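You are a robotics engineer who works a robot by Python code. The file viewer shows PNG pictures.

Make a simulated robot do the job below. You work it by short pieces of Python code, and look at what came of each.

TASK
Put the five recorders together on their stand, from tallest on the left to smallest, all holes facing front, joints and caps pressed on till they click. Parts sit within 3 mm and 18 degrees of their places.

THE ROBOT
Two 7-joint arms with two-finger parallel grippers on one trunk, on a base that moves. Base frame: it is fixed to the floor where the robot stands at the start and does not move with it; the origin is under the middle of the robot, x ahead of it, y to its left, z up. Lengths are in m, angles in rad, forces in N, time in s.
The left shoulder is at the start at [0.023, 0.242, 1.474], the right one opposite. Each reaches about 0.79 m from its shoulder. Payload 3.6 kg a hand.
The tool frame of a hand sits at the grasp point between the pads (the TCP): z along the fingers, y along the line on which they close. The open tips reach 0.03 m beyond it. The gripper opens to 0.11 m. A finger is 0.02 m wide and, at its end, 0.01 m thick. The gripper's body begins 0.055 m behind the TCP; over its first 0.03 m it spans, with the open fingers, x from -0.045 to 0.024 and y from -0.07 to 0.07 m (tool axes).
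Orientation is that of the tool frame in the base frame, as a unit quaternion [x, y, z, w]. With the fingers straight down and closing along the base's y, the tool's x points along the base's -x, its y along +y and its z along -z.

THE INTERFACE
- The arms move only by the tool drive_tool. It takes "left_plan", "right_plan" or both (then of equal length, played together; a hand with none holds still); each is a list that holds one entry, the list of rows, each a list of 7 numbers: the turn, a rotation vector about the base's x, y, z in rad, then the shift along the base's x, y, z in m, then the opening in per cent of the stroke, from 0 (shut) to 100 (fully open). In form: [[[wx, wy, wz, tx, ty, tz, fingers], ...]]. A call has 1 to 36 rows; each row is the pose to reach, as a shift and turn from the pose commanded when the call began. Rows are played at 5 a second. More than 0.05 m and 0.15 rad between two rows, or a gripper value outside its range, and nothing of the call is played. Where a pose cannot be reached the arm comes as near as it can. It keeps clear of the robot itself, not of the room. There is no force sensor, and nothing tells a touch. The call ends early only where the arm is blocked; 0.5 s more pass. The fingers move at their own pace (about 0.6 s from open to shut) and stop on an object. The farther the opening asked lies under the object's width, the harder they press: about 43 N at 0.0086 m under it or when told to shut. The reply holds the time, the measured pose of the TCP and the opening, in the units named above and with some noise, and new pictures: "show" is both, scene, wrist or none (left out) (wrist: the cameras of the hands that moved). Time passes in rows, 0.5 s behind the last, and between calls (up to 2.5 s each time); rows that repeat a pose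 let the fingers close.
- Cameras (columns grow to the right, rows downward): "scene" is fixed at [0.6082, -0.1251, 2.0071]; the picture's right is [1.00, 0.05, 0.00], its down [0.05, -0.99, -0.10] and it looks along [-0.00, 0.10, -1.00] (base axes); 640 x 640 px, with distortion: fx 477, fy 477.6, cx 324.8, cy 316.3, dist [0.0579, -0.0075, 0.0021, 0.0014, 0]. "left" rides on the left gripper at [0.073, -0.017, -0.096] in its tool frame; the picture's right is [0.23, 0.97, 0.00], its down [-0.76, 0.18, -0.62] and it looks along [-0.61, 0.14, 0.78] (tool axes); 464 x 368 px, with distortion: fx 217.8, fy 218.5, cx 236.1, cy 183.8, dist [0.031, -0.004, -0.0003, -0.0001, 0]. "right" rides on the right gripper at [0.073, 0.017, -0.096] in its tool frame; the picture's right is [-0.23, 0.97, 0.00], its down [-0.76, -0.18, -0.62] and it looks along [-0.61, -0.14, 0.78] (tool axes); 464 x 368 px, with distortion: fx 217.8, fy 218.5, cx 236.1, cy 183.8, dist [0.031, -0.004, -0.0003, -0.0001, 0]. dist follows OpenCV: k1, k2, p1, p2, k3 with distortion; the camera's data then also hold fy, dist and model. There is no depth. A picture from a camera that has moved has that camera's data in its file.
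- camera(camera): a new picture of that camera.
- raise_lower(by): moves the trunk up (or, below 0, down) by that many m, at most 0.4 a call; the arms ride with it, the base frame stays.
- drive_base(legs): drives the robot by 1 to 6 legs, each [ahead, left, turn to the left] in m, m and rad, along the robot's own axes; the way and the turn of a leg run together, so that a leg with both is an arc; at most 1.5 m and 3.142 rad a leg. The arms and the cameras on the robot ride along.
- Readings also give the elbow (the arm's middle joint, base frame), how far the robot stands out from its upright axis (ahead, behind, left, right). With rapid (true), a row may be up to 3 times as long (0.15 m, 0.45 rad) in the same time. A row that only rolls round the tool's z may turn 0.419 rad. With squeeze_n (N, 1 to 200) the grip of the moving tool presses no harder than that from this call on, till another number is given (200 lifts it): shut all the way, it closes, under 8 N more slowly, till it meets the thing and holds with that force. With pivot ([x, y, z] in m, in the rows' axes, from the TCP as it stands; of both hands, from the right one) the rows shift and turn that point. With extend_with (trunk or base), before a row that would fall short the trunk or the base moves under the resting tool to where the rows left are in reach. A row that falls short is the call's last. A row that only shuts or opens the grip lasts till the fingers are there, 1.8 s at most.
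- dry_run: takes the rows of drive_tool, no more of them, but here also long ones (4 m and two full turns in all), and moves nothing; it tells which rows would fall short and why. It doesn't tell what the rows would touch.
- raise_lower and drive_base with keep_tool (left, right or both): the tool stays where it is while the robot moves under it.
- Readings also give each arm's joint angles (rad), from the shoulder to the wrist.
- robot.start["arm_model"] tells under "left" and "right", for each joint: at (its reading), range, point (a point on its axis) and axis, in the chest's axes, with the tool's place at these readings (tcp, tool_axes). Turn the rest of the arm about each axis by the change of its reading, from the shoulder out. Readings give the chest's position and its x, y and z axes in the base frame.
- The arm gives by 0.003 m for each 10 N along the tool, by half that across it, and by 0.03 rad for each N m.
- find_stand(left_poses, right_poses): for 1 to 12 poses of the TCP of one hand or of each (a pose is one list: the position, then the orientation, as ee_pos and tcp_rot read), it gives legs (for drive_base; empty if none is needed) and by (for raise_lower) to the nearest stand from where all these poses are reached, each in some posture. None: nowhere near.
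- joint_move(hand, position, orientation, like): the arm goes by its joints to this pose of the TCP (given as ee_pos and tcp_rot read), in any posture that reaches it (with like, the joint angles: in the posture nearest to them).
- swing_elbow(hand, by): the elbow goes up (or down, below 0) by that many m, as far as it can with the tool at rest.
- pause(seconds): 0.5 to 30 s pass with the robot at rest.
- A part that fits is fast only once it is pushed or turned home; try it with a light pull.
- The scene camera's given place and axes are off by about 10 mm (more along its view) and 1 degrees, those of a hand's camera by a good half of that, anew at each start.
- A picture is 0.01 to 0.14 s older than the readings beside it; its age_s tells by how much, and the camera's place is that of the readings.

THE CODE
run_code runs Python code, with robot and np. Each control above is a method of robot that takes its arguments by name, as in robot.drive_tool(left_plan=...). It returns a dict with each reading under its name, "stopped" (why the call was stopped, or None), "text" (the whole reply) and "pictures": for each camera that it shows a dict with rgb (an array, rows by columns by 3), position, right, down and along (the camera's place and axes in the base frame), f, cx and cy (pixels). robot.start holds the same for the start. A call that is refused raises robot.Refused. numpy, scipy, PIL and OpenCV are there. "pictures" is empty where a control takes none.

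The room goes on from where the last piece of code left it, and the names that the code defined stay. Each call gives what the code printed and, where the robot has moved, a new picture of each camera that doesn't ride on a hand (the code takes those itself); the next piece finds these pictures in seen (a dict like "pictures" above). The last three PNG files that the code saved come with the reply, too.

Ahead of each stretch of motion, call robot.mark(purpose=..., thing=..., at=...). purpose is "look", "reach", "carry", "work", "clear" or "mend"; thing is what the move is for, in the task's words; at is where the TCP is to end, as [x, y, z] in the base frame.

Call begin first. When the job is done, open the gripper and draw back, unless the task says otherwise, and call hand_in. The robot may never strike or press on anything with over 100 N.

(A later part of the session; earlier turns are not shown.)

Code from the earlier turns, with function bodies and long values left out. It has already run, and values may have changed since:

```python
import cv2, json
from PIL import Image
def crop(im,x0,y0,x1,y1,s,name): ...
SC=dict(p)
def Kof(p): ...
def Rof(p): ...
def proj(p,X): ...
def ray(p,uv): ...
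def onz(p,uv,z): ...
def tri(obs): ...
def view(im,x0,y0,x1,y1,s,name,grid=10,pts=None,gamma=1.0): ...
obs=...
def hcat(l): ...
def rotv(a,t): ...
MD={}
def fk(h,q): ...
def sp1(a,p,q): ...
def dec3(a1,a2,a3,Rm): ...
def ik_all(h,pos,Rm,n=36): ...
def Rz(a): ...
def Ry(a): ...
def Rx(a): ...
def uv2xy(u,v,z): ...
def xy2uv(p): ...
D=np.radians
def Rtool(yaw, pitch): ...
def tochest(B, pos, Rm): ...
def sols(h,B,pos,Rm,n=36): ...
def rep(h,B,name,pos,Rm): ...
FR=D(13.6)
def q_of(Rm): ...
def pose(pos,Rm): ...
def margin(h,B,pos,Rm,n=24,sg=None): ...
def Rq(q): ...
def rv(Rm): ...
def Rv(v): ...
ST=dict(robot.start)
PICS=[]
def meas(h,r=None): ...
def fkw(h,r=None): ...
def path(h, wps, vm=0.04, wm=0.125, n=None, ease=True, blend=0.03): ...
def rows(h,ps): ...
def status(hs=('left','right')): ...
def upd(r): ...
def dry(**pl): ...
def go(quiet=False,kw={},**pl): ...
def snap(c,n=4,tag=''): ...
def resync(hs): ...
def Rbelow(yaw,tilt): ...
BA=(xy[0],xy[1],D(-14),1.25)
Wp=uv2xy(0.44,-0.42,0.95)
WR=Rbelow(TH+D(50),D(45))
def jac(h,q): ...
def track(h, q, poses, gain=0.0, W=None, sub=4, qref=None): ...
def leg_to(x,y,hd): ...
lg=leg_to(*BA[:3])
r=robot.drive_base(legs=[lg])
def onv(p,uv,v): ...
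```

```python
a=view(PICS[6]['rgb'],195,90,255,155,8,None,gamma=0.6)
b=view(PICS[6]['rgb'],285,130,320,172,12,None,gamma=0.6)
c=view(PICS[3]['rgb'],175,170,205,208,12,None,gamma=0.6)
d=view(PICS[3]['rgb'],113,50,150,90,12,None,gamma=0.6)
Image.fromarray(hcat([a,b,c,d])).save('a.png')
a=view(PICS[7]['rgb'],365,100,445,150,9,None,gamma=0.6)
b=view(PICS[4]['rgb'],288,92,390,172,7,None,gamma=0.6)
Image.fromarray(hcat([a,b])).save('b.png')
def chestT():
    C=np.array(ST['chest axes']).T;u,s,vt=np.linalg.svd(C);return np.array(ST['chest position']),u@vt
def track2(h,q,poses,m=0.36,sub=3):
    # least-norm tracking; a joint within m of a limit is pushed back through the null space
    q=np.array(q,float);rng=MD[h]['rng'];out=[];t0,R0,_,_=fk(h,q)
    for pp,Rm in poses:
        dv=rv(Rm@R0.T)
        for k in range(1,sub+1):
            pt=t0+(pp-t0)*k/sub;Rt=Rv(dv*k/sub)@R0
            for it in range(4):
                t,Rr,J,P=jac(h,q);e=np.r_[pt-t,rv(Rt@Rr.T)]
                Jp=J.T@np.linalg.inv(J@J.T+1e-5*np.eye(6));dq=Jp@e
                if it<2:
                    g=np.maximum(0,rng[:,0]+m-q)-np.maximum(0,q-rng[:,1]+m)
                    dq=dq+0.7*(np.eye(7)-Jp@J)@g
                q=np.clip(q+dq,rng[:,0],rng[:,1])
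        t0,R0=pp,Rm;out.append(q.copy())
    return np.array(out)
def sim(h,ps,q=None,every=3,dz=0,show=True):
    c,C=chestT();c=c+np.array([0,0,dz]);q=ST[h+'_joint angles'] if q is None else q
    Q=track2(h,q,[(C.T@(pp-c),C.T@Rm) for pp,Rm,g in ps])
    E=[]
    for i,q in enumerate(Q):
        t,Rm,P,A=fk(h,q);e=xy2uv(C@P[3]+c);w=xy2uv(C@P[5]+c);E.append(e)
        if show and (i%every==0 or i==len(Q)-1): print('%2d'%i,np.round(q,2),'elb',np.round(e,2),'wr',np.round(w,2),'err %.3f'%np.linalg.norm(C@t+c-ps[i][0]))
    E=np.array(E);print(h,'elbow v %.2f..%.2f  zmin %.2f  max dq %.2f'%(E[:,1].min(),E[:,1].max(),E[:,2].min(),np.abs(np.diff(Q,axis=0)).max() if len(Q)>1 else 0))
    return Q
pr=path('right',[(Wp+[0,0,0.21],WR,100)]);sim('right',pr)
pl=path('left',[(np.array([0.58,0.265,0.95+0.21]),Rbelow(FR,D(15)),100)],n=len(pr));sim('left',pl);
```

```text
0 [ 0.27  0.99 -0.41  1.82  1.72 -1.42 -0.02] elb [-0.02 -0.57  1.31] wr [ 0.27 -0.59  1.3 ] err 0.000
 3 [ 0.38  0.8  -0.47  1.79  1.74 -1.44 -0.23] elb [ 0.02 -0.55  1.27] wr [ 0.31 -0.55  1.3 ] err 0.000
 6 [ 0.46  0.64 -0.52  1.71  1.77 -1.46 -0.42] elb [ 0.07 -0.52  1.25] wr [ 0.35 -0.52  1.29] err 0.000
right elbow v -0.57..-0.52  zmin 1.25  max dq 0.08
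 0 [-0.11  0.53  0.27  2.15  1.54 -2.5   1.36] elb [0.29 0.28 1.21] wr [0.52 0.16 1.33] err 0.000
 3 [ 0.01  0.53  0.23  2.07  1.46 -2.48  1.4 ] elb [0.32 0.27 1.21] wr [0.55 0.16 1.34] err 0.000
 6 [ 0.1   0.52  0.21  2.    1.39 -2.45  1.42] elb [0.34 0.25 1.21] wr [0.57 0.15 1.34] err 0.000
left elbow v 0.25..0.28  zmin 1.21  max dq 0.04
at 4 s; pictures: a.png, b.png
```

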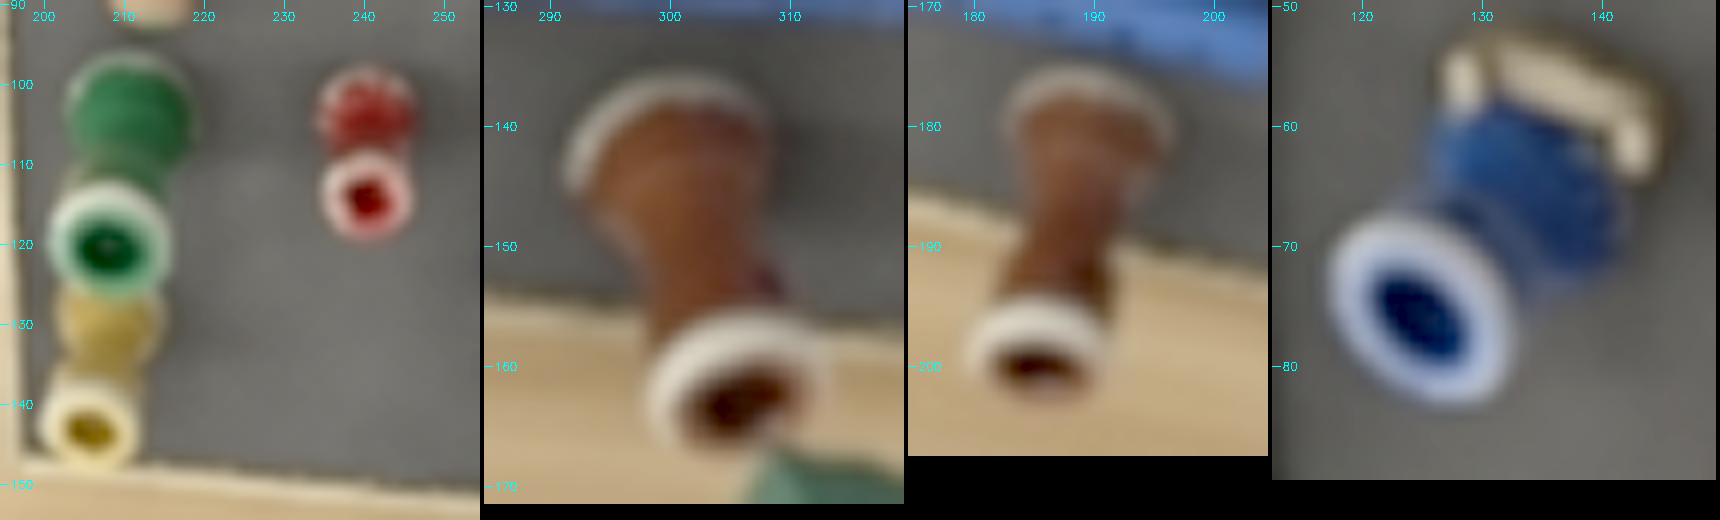

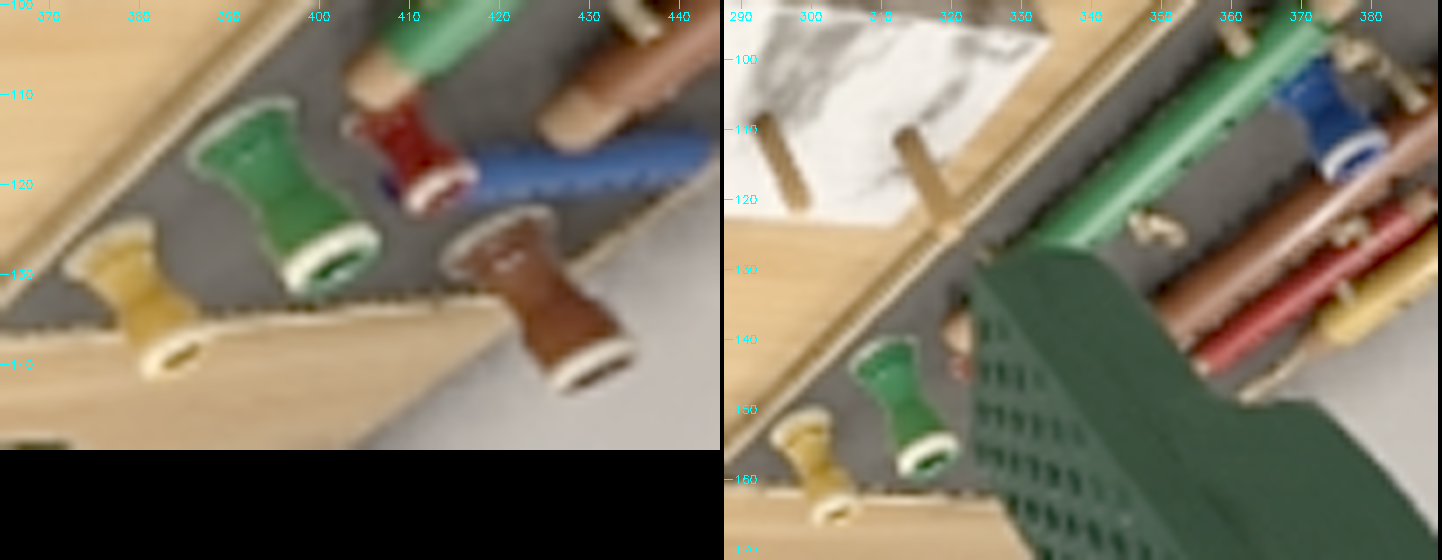

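```python
pr=path('right',[(Wp+[0,0,0.21],WR,100)])
pl=path('left',[(np.array([0.565,0.262,0.95+0.21]),Rbelow(FR,D(15)),100)],n=len(pr))
robot.mark(purpose='reach',thing='green foot joint',at=[0.565,0.262,0.95])
r=go(left=pl,right=pr)
if not r['stopped']:
    for c in ['left','right','scene']: snap(c,4,'m3')
    r=robot.raise_lower(by=-0.21);upd(r);print(r['text']);resync(MD)
    for c in ['left','right']:
        p=snap(c,4,'m4');p['cmd']=None;view(p['rgb'],0,0,464,368,2,c+'.png',grid=0)
    snap('scene',4,'m4');
```

```text
left pos [0.5638 0.2605 1.1595] err mm [-1.2 -1.5 -0.5] rot err [ 0.003  0.006 -0.002] w 0.11 
   q [0.044, 0.564, 0.195, 2.058, 1.431, -2.436, 1.473] elbow uv [0.328 0.269 1.216]
right pos [ 0.5108 -0.328   1.1596] err mm [-0.1  2.1 -0.4] rot err [-0.001  0.002  0.001] w 0.1102 
   q [0.461, 0.641, -0.52, 1.714, 1.758, -1.463, -0.407] elbow uv [ 0.068 -0.526  1.254]
t 6.3 base [0.1108, -0.0574, -0.244] chest [0.1137, -0.061, 1.4753]
time_s: 9.4
left_ee_pos: [0.5636, 0.2613, 0.9512]
left_tcp_rot: [-0.116, 0.985, 0.017, 0.127]
left_width: 0.11
left_joint angles: [-0.026, 1.302, -0.182, 2.154, 1.436, -1.632, 1.613]
left_elbow: [0.3092, 0.4485, 1.1725]
right_ee_pos: [0.5093, -0.3297, 0.9494]
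right_tcp_rot: [-0.468, 0.797, 0.193, 0.329]
right_width: 0.1102
right_joint angles: [0.611, 0.845, -0.759, 1.838, 1.777, -1.196, -0.408]
right_elbow: [0.1722, -0.5492, 1.0822]
trunk travel left (down, up): [-0.377, 0.386]
robot x, y, heading: [0.1108, -0.0574, -0.244]
stands out: [0.523, 0.289, 0.616, 0.54]
chest position: [0.14, -0.0672, 1.2657]
chest axes: [[0.9666, -0.2411, -0.0867], [0.242, 0.9703, -0.0001], [0.0841, -0.0209, 0.9962]]
at 9 s; pictures: scene, left.png, right.png
```

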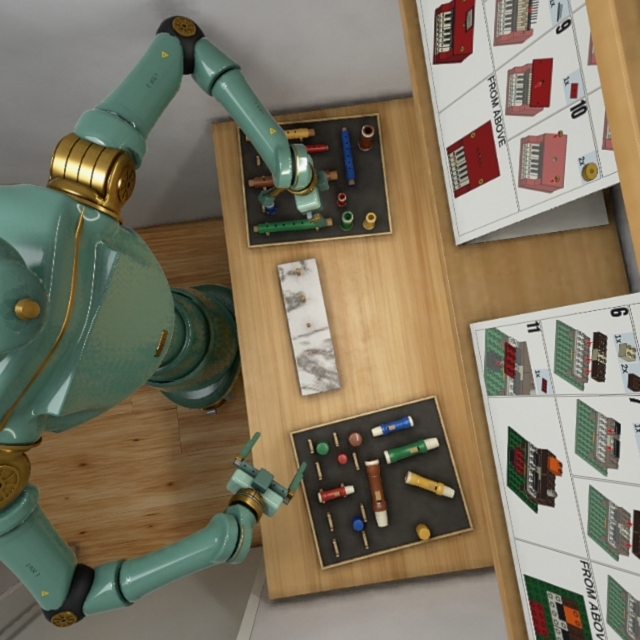

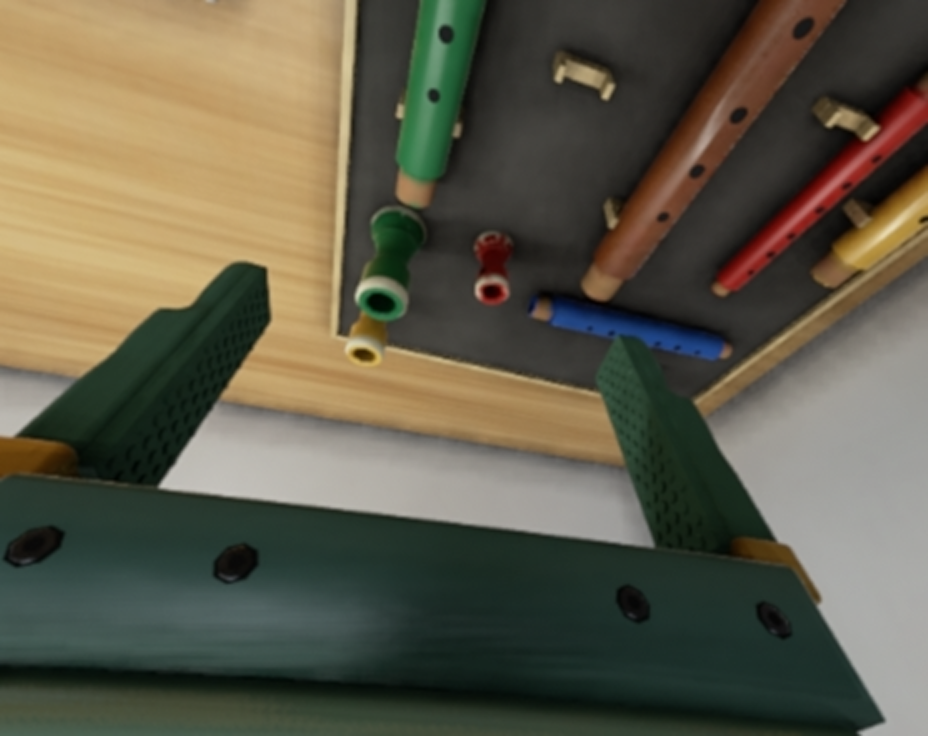

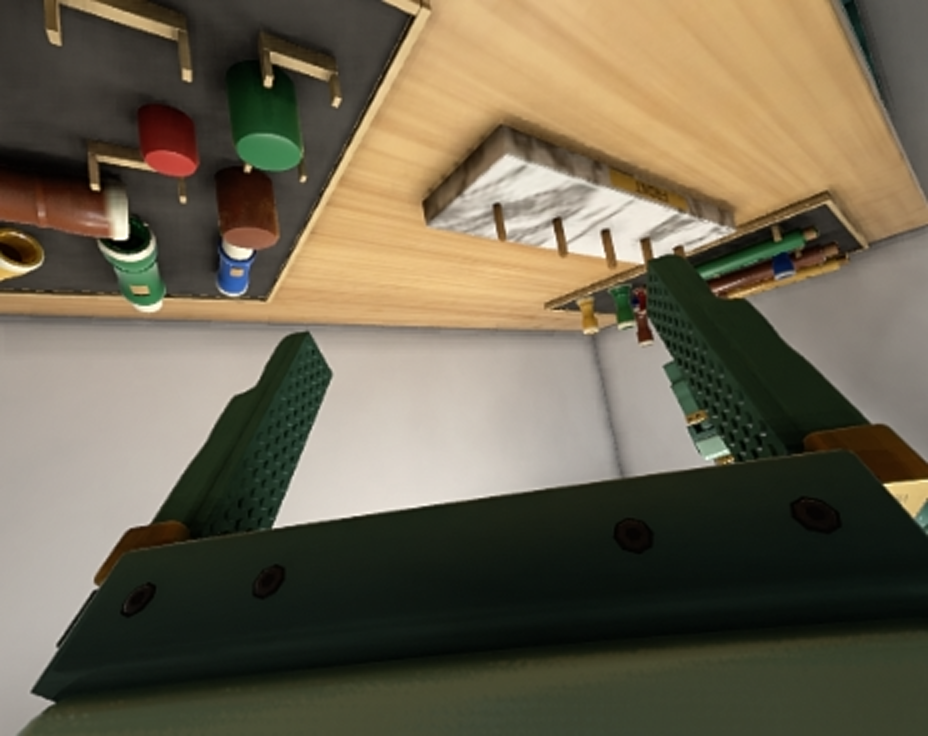

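```python
for p in PICS: print(p['id'],p['cam'],p['tag'],p['position'])
a=view(PICS[12]['rgb'],0,120,150,250,6,None,gamma=0.5)
b=view(PICS[12]['rgb'],285,155,420,305,6,None,gamma=0.5)
Image.fromarray(hcat([a,b])).save('a.png')
a=view(PICS[13]['rgb'],40,155,180,295,6,None,gamma=0.5)
b=view(PICS[13]['rgb'],315,120,464,250,6,None,gamma=0.5)
Image.fromarray(hcat([a,b])).save('b.png')
view(PICS[12]['rgb'],160,90,290,195,9,'c.png',gamma=0.6);
```

```text
0 left start [0.1499 0.3918 1.138 ]
1 right start [ 0.2684 -0.5532  1.1774]
2 scene start [ 0.6082 -0.1251  2.0071]
3 left m1 [0.2281 0.3662 1.2242]
4 right m1 [ 0.326  -0.3971  1.1901]
5 scene m1 [ 0.6082 -0.1251  2.0071]
6 left m2 [0.4227 0.2405 1.2222]
7 right m2 [ 0.3303 -0.5226  1.1918]
8 scene m2 [ 0.6082 -0.1251  2.0071]
9 left m3 [0.4772 0.2233 1.2339]
10 right m3 [ 0.4369 -0.4246  1.1772]
11 scene m3 [ 0.6082 -0.1251  2.0071]
12 left m4 [0.4777 0.2237 1.0236]
13 right m4 [ 0.4361 -0.4253  0.9672]
14 scene m4 [ 0.6082 -0.1251  2.0071]
at 9 s; pictures: a.png, b.png, c.png
```

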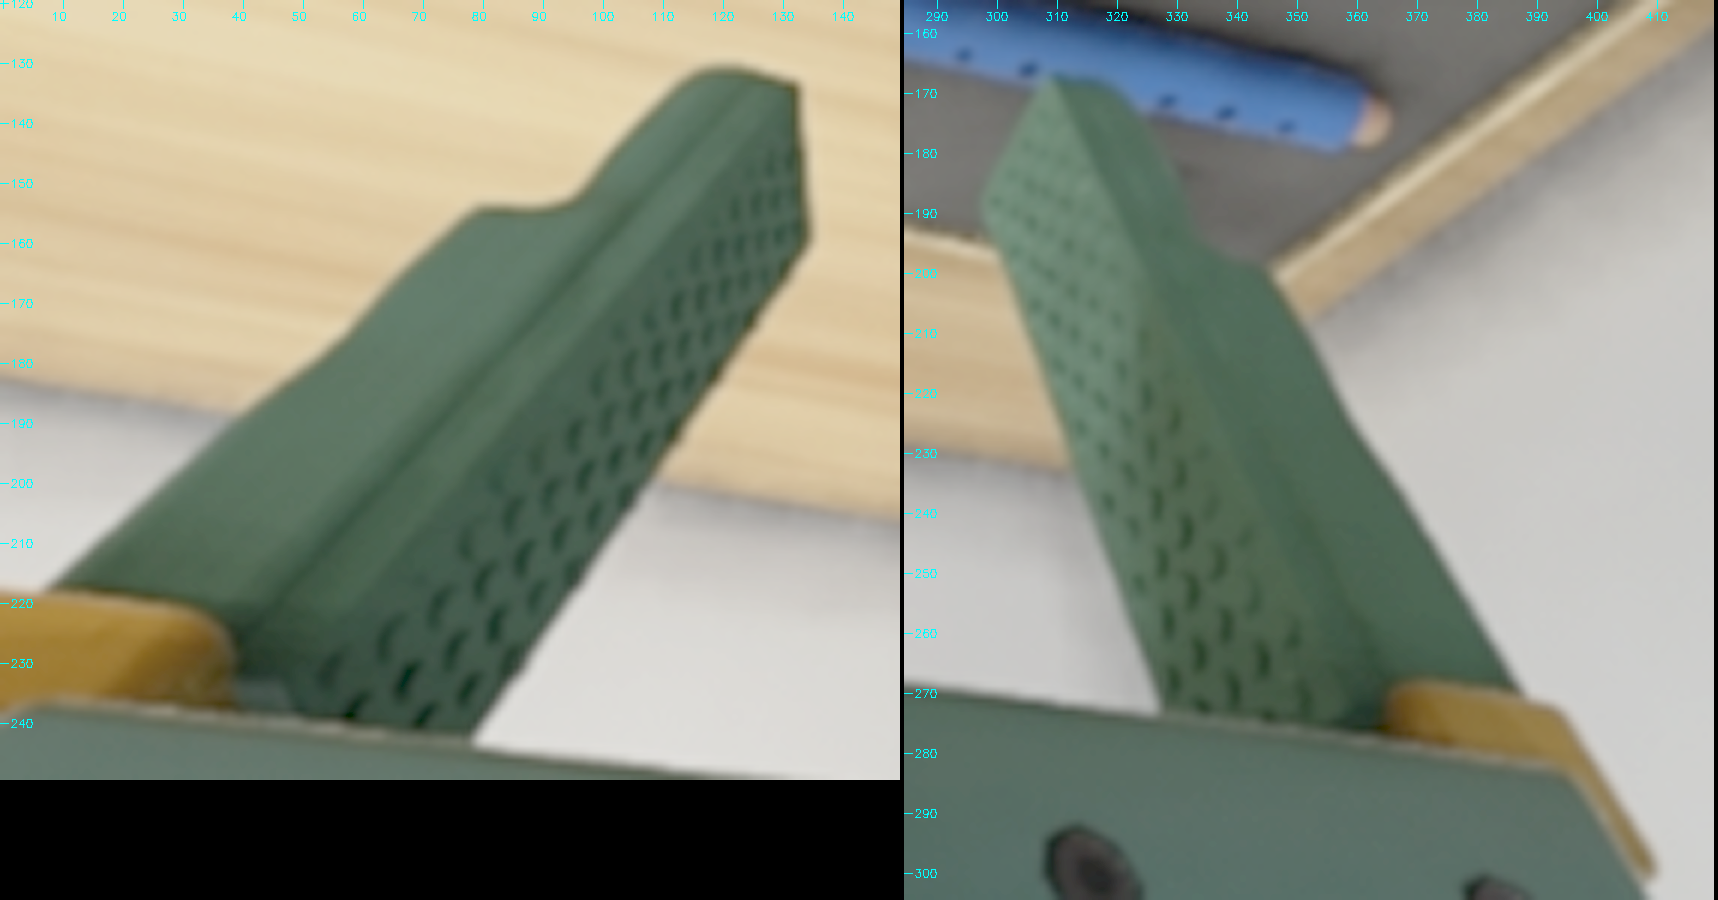

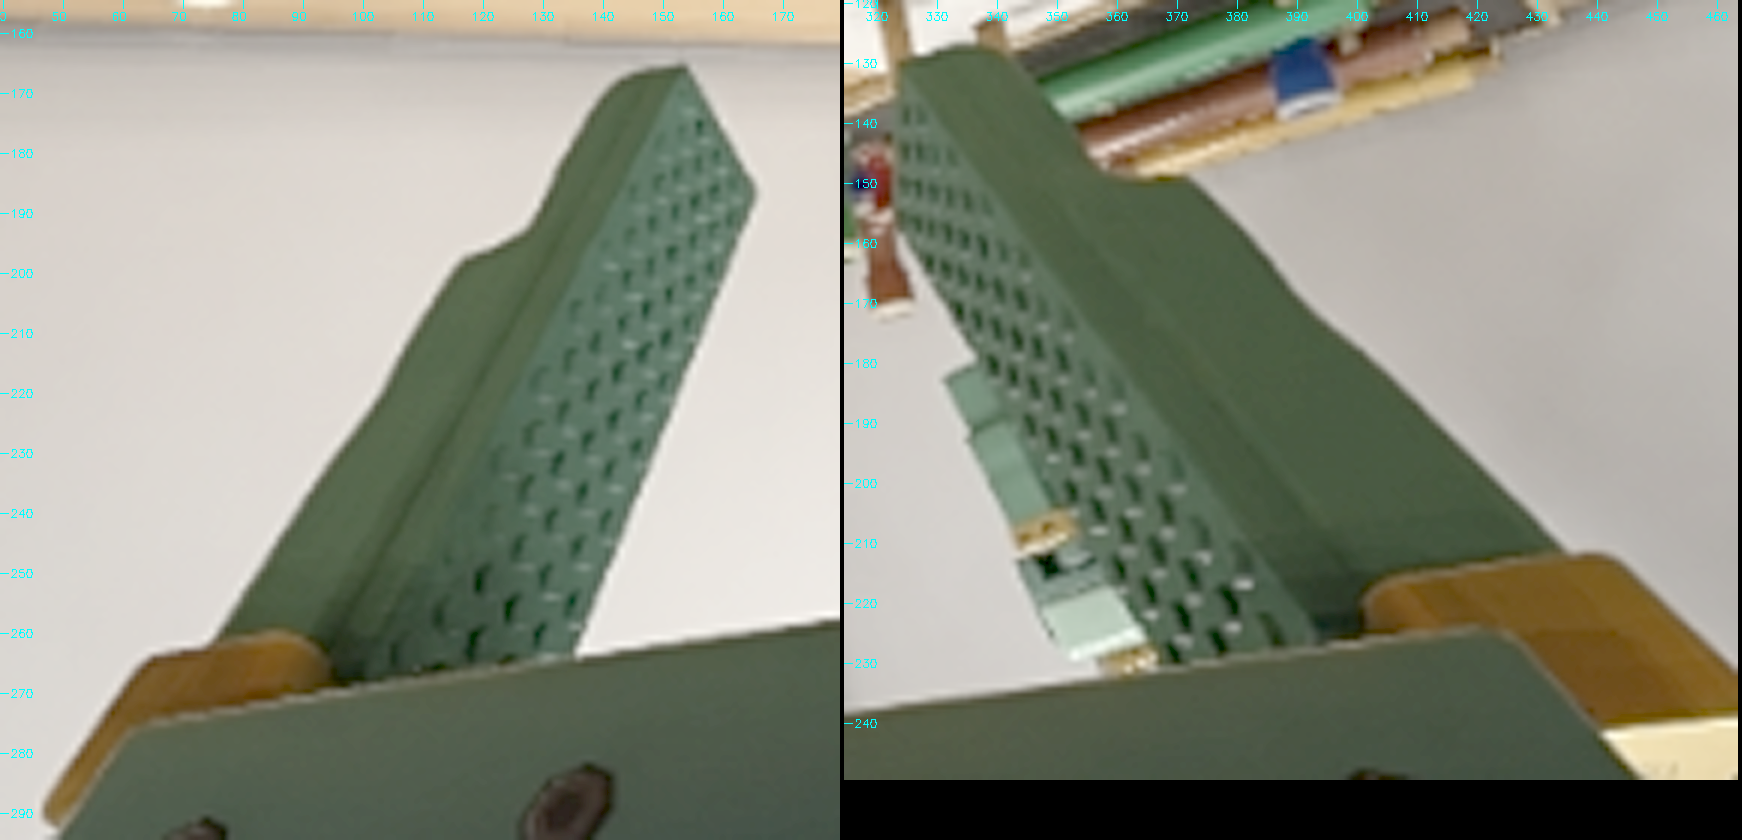

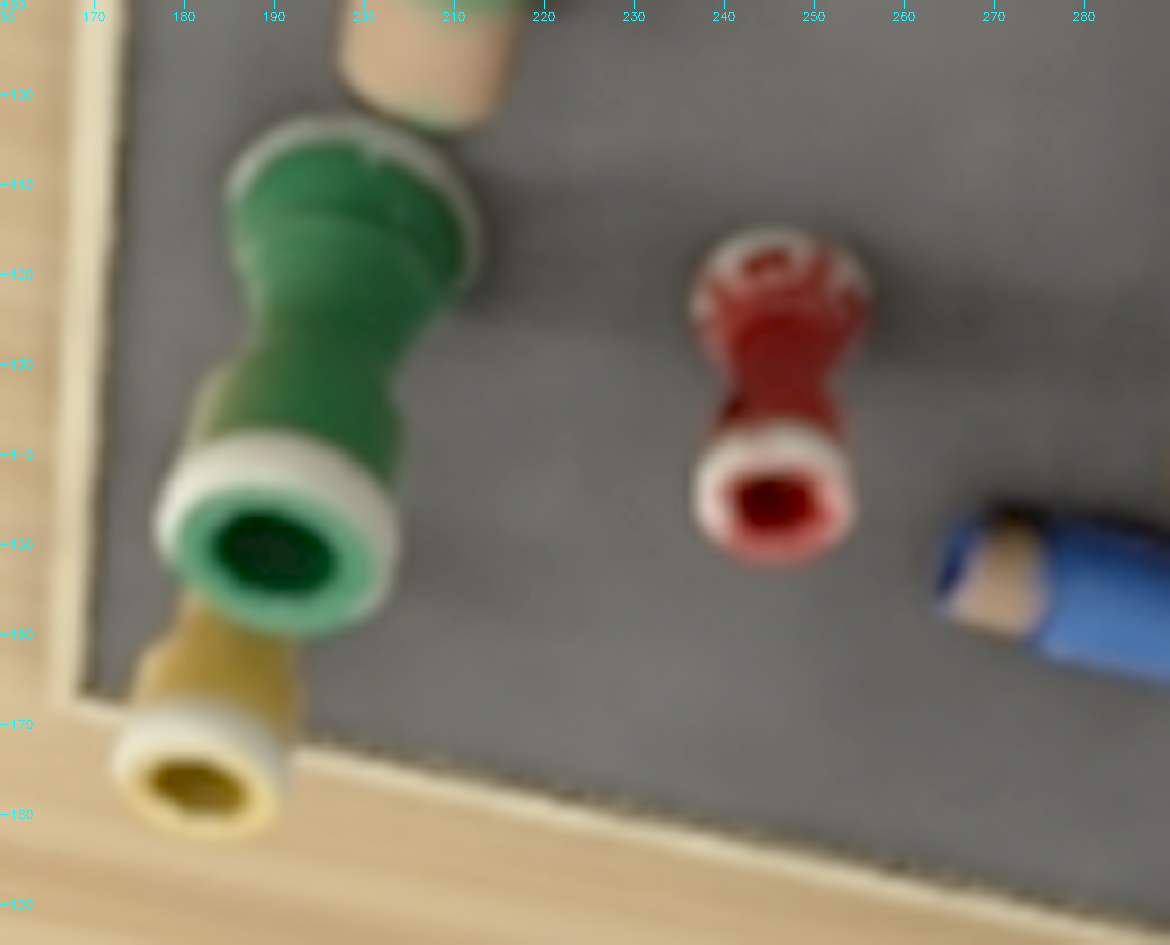

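```python
FT={'brown':np.array([0.688,0.462,0.84]),'green':np.array([0.647,0.2397,0.83]),'yellow':np.array([0.705,0.24,0.825]),'blue':np.array([0.451,0.268,0.82]),'red':np.array([0.631,0.2886,0.815])}
def patch(p,X,half_m=0.05,size=250,gamma=0.55,up=True,pts=None):
    uv=proj(p,X)[0];d=(X-p['position'])@p['along']
    if d<0.02 or not(0<=uv[0]<p['rgb'].shape[1] and 0<=uv[1]<p['rgb'].shape[0]): return None
    s=size/2/(half_m*p['f']/d)
    a=0
    if up:
        e=proj(p,X+[0,0,0.01])[0]-uv;a=np.arctan2(e[0],-e[1])
    M=np.array([[np.cos(a),np.sin(a)],[-np.sin(a),np.cos(a)]])*s
    M=np.c_[M,np.array([size/2,size/2])-M@uv]
    c=cv2.warpAffine(p['rgb'],M,(size,size),flags=cv2.INTER_CUBIC)
    c=np.ascontiguousarray((255*(c/255.)**gamma).astype(np.uint8))
    v=p['position']-X
    cv2.putText(c,'%d az%.0f el%.0f'%(p['id'],np.degrees(np.arctan2(v[1],v[0]))%360,np.degrees(np.arctan2(v[2],np.hypot(v[0],v[1])))),(3,12),0,0.4,(0,255,255),1)
    if pts is not None:
        for q in proj(p,pts)@M[:,:2].T+M[:,2]:
            if np.all(np.abs(q)<1e4): cv2.circle(c,(int(round(q[0])),int(round(q[1]))),0 if len(pts)>20 else 2,(255,0,255),-1)
    return c
def vcat(l):
    W=max(x.shape[1] for x in l)
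    return np.vstack([np.pad(x,((0,4),(0,W-x.shape[1]),(0,0))) for x in l])
ids={'brown':[3,6,9,7,10,13,2],'green':[6,9,12,4,7,13,2],'yellow':[6,9,12,4,7,10,13],'blue':[0,3,4,10,2],'red':[0,6,9,12,7,2]}
Image.fromarray(vcat([hcat([x for x in [patch(PICS[i],FT[k],0.05 if k in('brown','green') else 0.04) for i in ids[k]] if x is not None]) for k in FT])).save('a.png')
```

```text
at 9 s; pictures: a.png
```

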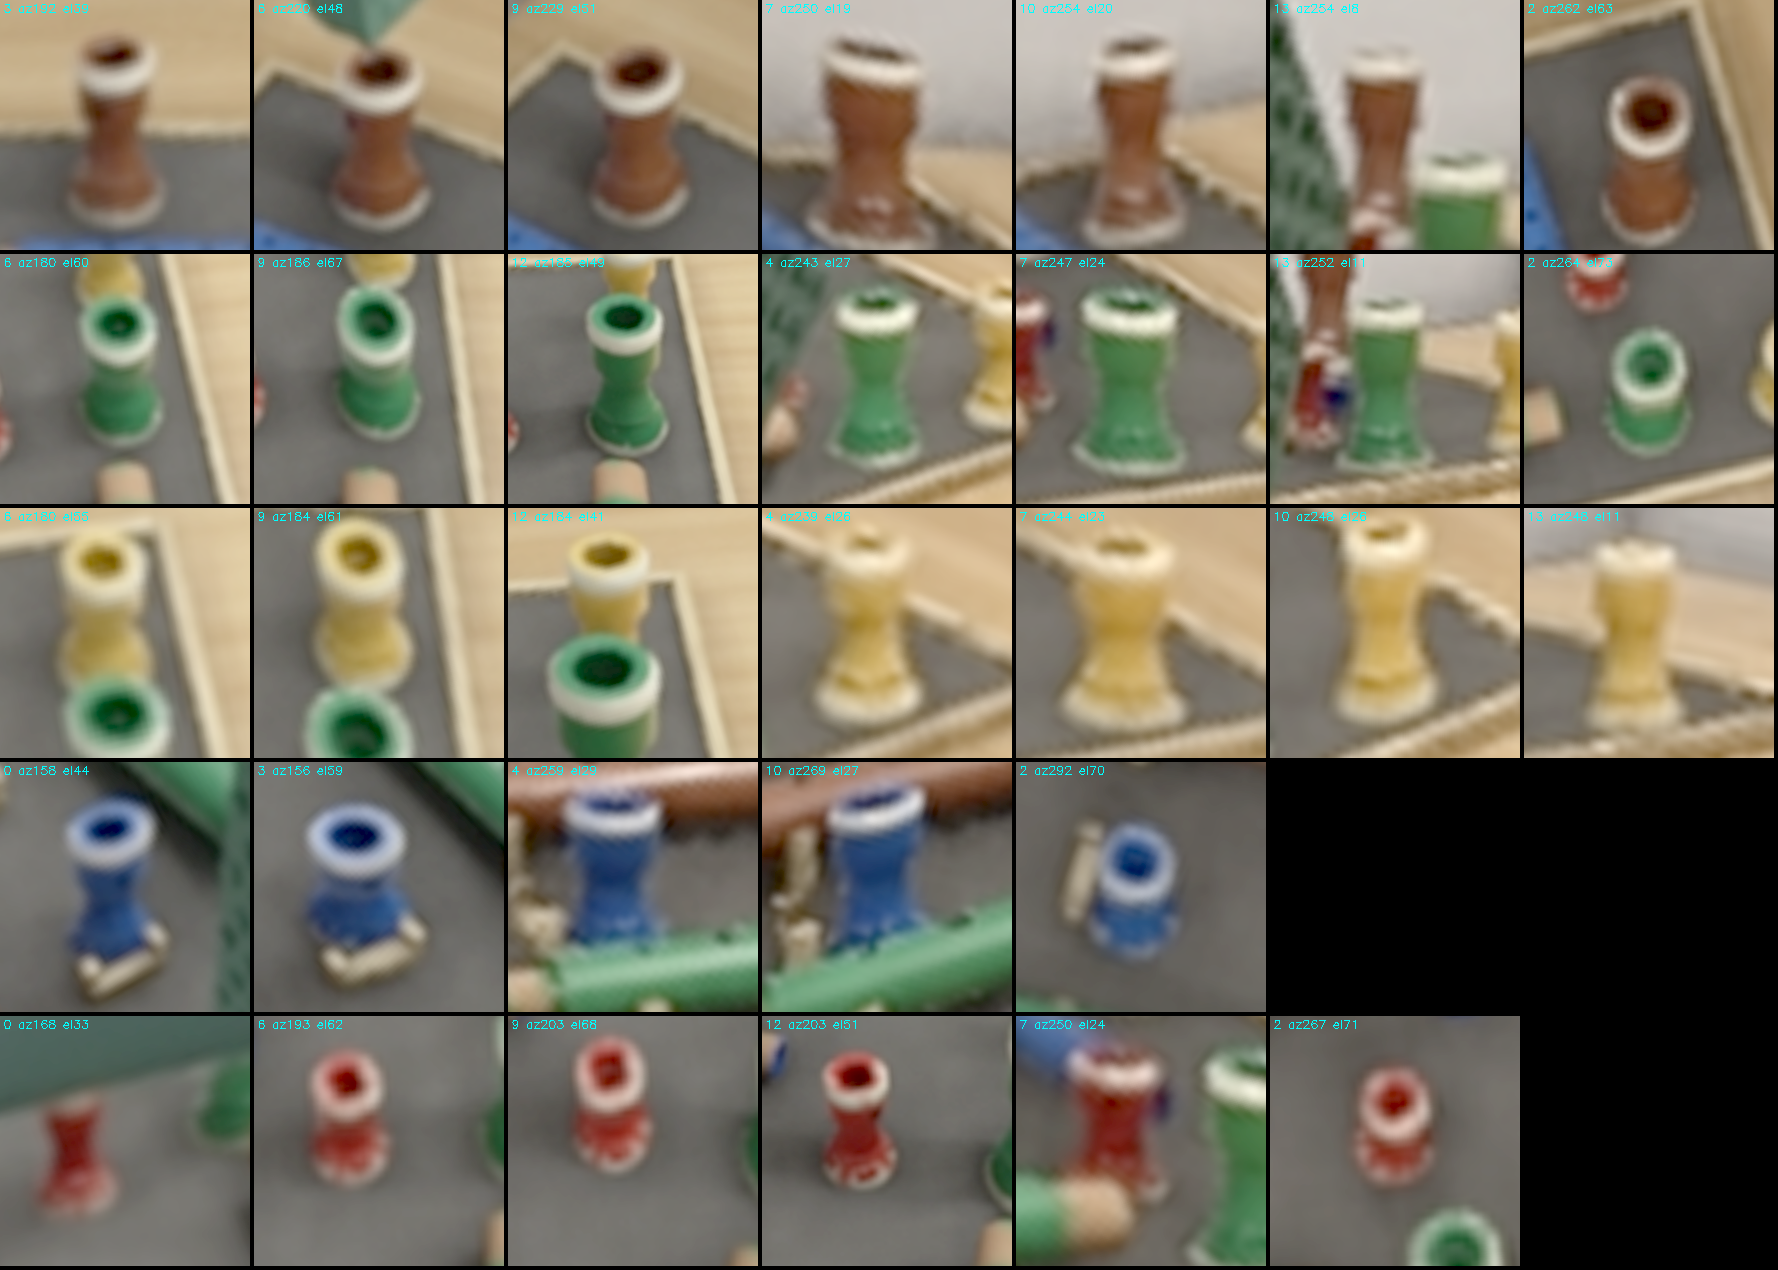

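```python
for c in ['left','right']:
    for p in PICS:
        if p['cam']!=c: continue
        o=[]
        for k in ['meas','fk']:
            t,Rm=p[k];o.append(Rm.T@(p['position']-t)*1e3);o.append(rv(Rm.T@Rof(p).T))
        print(p['id'],*o)
# landmark guesses
LM={}
for k,o in obs.items():
    if k[:2] in('br','ye'): LM[k]=tri(o)[0]
for i,uv in enumerate([(266.8,225.7),(275.2,225.1),(283.4,224.3),(293.5,223.3),(301.8,222.5),(310.1,221.7)]): LM['gr%d'%i]=onz(SC,uv,0.823)[0]
for i in [0,3,6,9,12]:
    print(i,{k:np.round(proj(PICS[i],X)[0]).astype(int).tolist() for k,X in LM.items() if k[2] in '05'})
Image.fromarray(vcat([hcat([view(PICS[3]['rgb'],0,0,310,230,3,None,grid=20,pts=proj(PICS[3],list(LM.values()))),view(PICS[6]['rgb'],130,0,440,230,3,None,grid=20,pts=proj(PICS[6],list(LM.values())))]),
hcat([view(PICS[9]['rgb'],100,0,410,230,3,None,grid=20,pts=proj(PICS[9],list(LM.values()))),view(PICS[12]['rgb'],154,0,464,230,3,None,grid=20,pts=proj(PICS[12],list(LM.values())))])])).save('a.png')
```

```text
0 [ 72.8105 -18.7    -94.8458] [-0.5671 -0.4479  1.2875] [ 72.6049 -17.9897 -93.9838] [-0.5686 -0.4511  1.288 ]
3 [ 71.5403 -17.1436 -96.5346] [-0.5687 -0.4487  1.2864] [ 71.7379 -17.5815 -96.7651] [-0.5668 -0.4479  1.2874]
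6 [ 71.8651 -17.4147 -96.1058] [-0.5664 -0.4485  1.2885] [ 71.6155 -18.8691 -94.6476] [-0.5688 -0.4491  1.2896]
9 [ 70.9102 -15.7162 -95.6217] [-0.5654 -0.4543  1.2861] [ 71.8546 -16.4883 -94.0253] [-0.567  -0.451   1.2876]
12 [ 70.8495 -16.2762 -93.5402] [-0.5651 -0.4536  1.2849] [ 70.9093 -17.7351 -92.4689] [-0.5648 -0.4507  1.2856]
1 [ 73.9071  17.9    -96.548 ] [-0.4757 -0.6018  1.7239] [ 74.2803  17.6383 -96.318 ] [-0.4788 -0.603   1.722 ]
4 [ 73.2068  17.3924 -96.0092] [-0.4779 -0.6055  1.725 ] [ 71.467   17.3583 -96.3643] [-0.4774 -0.6026  1.7245]
7 [ 73.4429  18.6285 -96.7626] [-0.4789 -0.6011  1.725 ] [ 72.6874  17.2007 -96.7452] [-0.4786 -0.6015  1.7225]
10 [ 72.8362  17.5592 -97.412 ] [-0.4774 -0.6052  1.7227] [ 72.0884  17.6382 -95.5026] [-0.481  -0.6059  1.723 ]
13 [ 71.9139  17.3279 -96.657 ] [-0.4757 -0.6046  1.7239] [ 72.9911  17.0028 -94.1255] [-0.4785 -0.6042  1.7237]
0 {'br0': [172, 189], 'br5': [178, 233], 'ye0': [237, 188], 'ye5': [234, 223], 'gr0': [103, 182], 'gr5': [118, 223]}
3 {'br0': [169, 78], 'br5': [161, 135], 'ye0': [234, 98], 'ye5': [219, 138], 'gr0': [92, 45], 'gr5': [97, 105]}
6 {'br0': [310, -22], 'br5': [283, 79], 'ye0': [399, -15], 'ye5': [360, 65], 'gr0': [217, -44], 'gr5': [213, 55]}
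9 {'br0': [368, -106], 'br5': [305, 27], 'ye0': [455, -65], 'ye5': [387, 28], 'gr0': [266, -179], 'gr5': [232, -26]}
12 {'br0': [485, -96], 'br5': [331, 107], 'ye0': [631, -20], 'ye5': [462, 110], 'gr0': [278, -262], 'gr5': [215, 37]}
at 9 s; pictures: a.png
```

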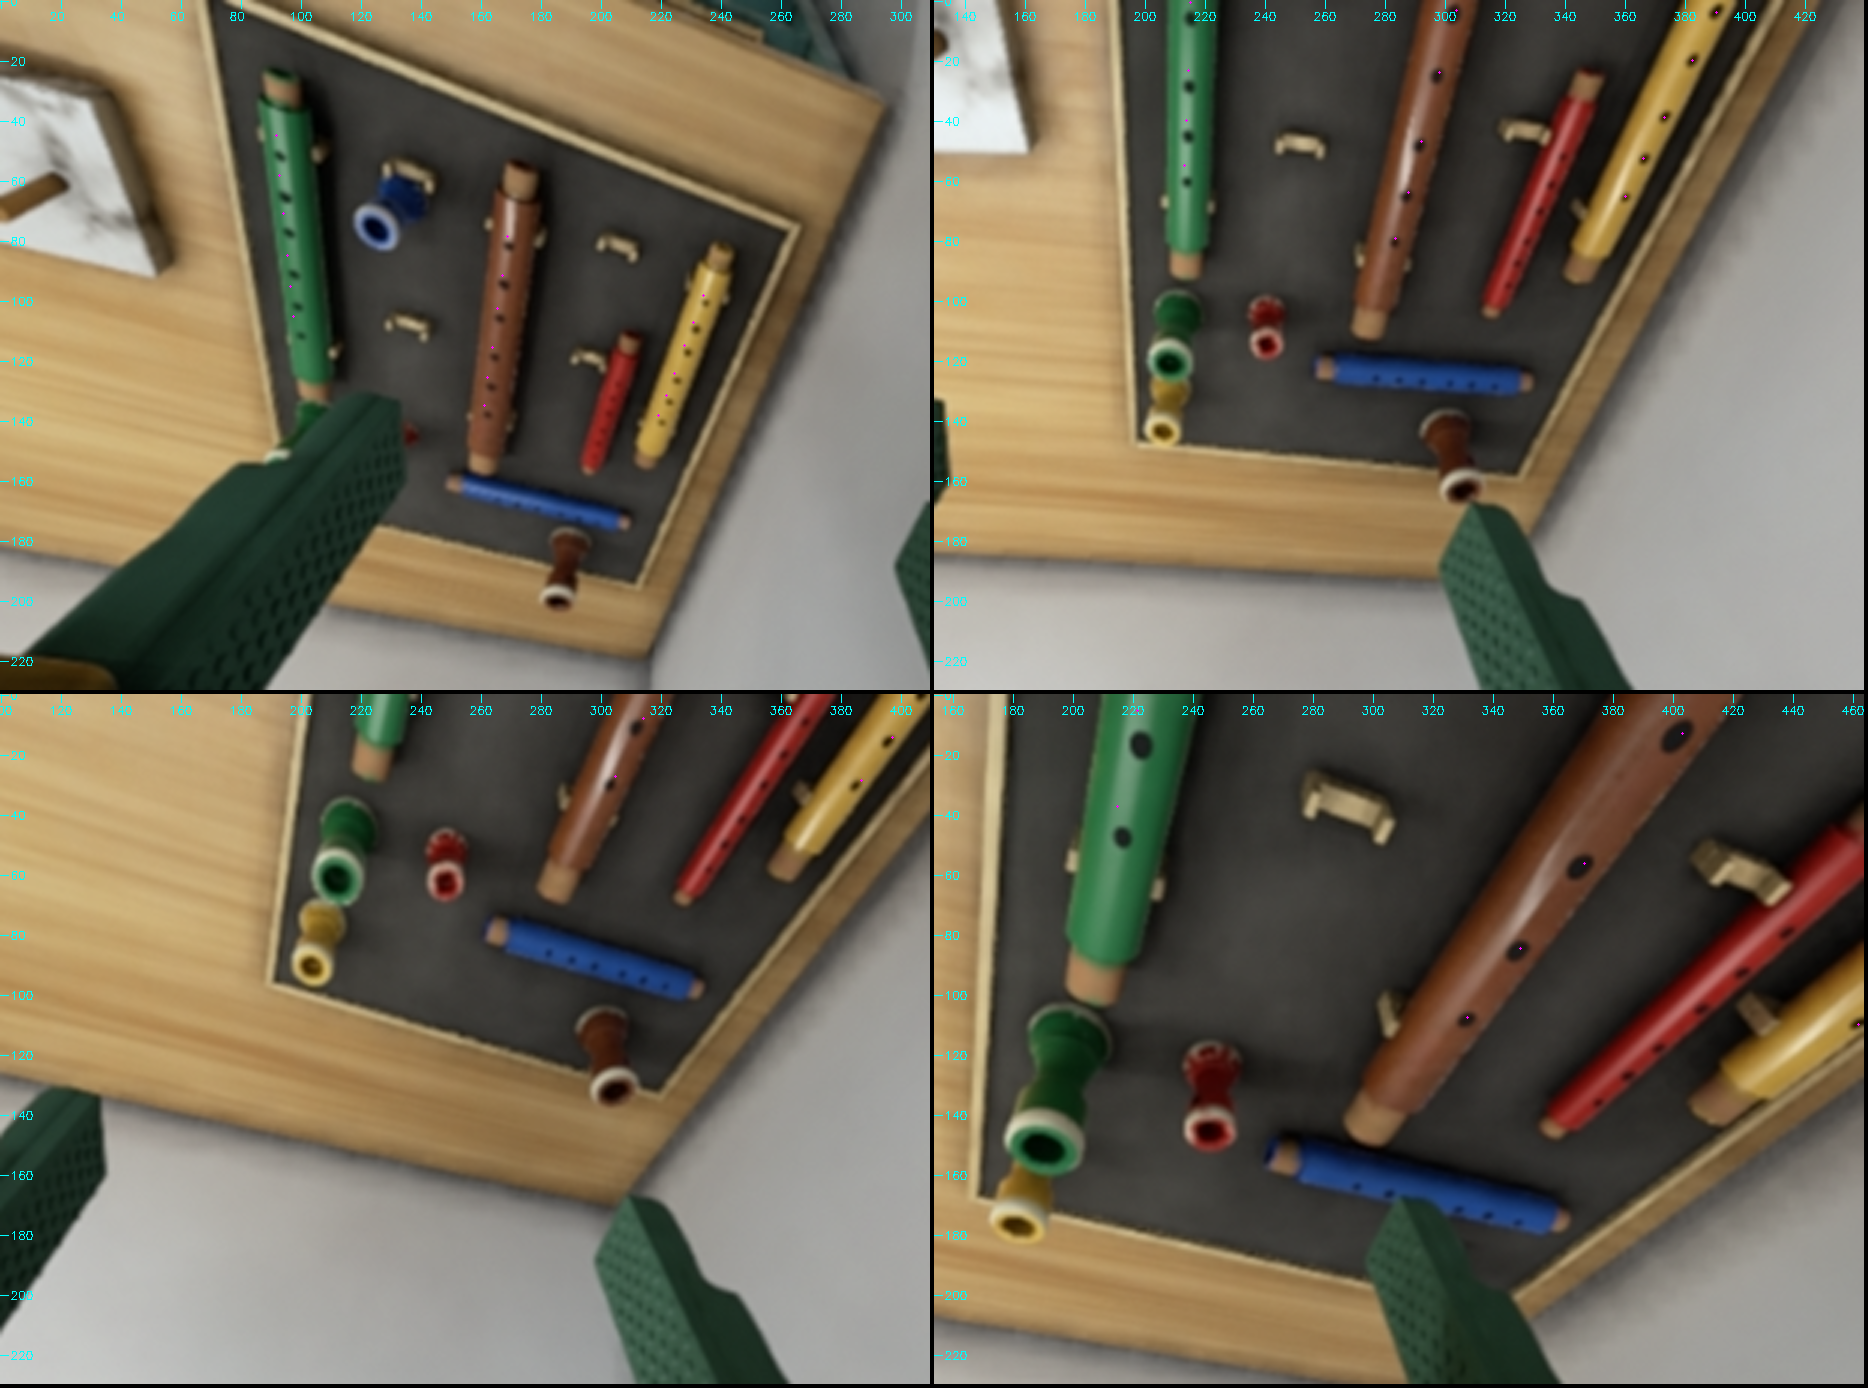

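```python
Image.fromarray(vcat([view(PICS[4]['rgb'],0,25,464,185,4,None,grid=10,gamma=0.8),view(PICS[7]['rgb'],0,35,464,190,4,None,grid=10,gamma=0.8)])).save('a.png')
Image.fromarray(vcat([view(PICS[10]['rgb'],0,0,464,150,4,None,grid=10,gamma=0.8),view(PICS[13]['rgb'],0,0,464,180,4,None,grid=10,gamma=0.8)])).save('b.png')
```

```text
at 9 s; pictures: a.png, b.png
```

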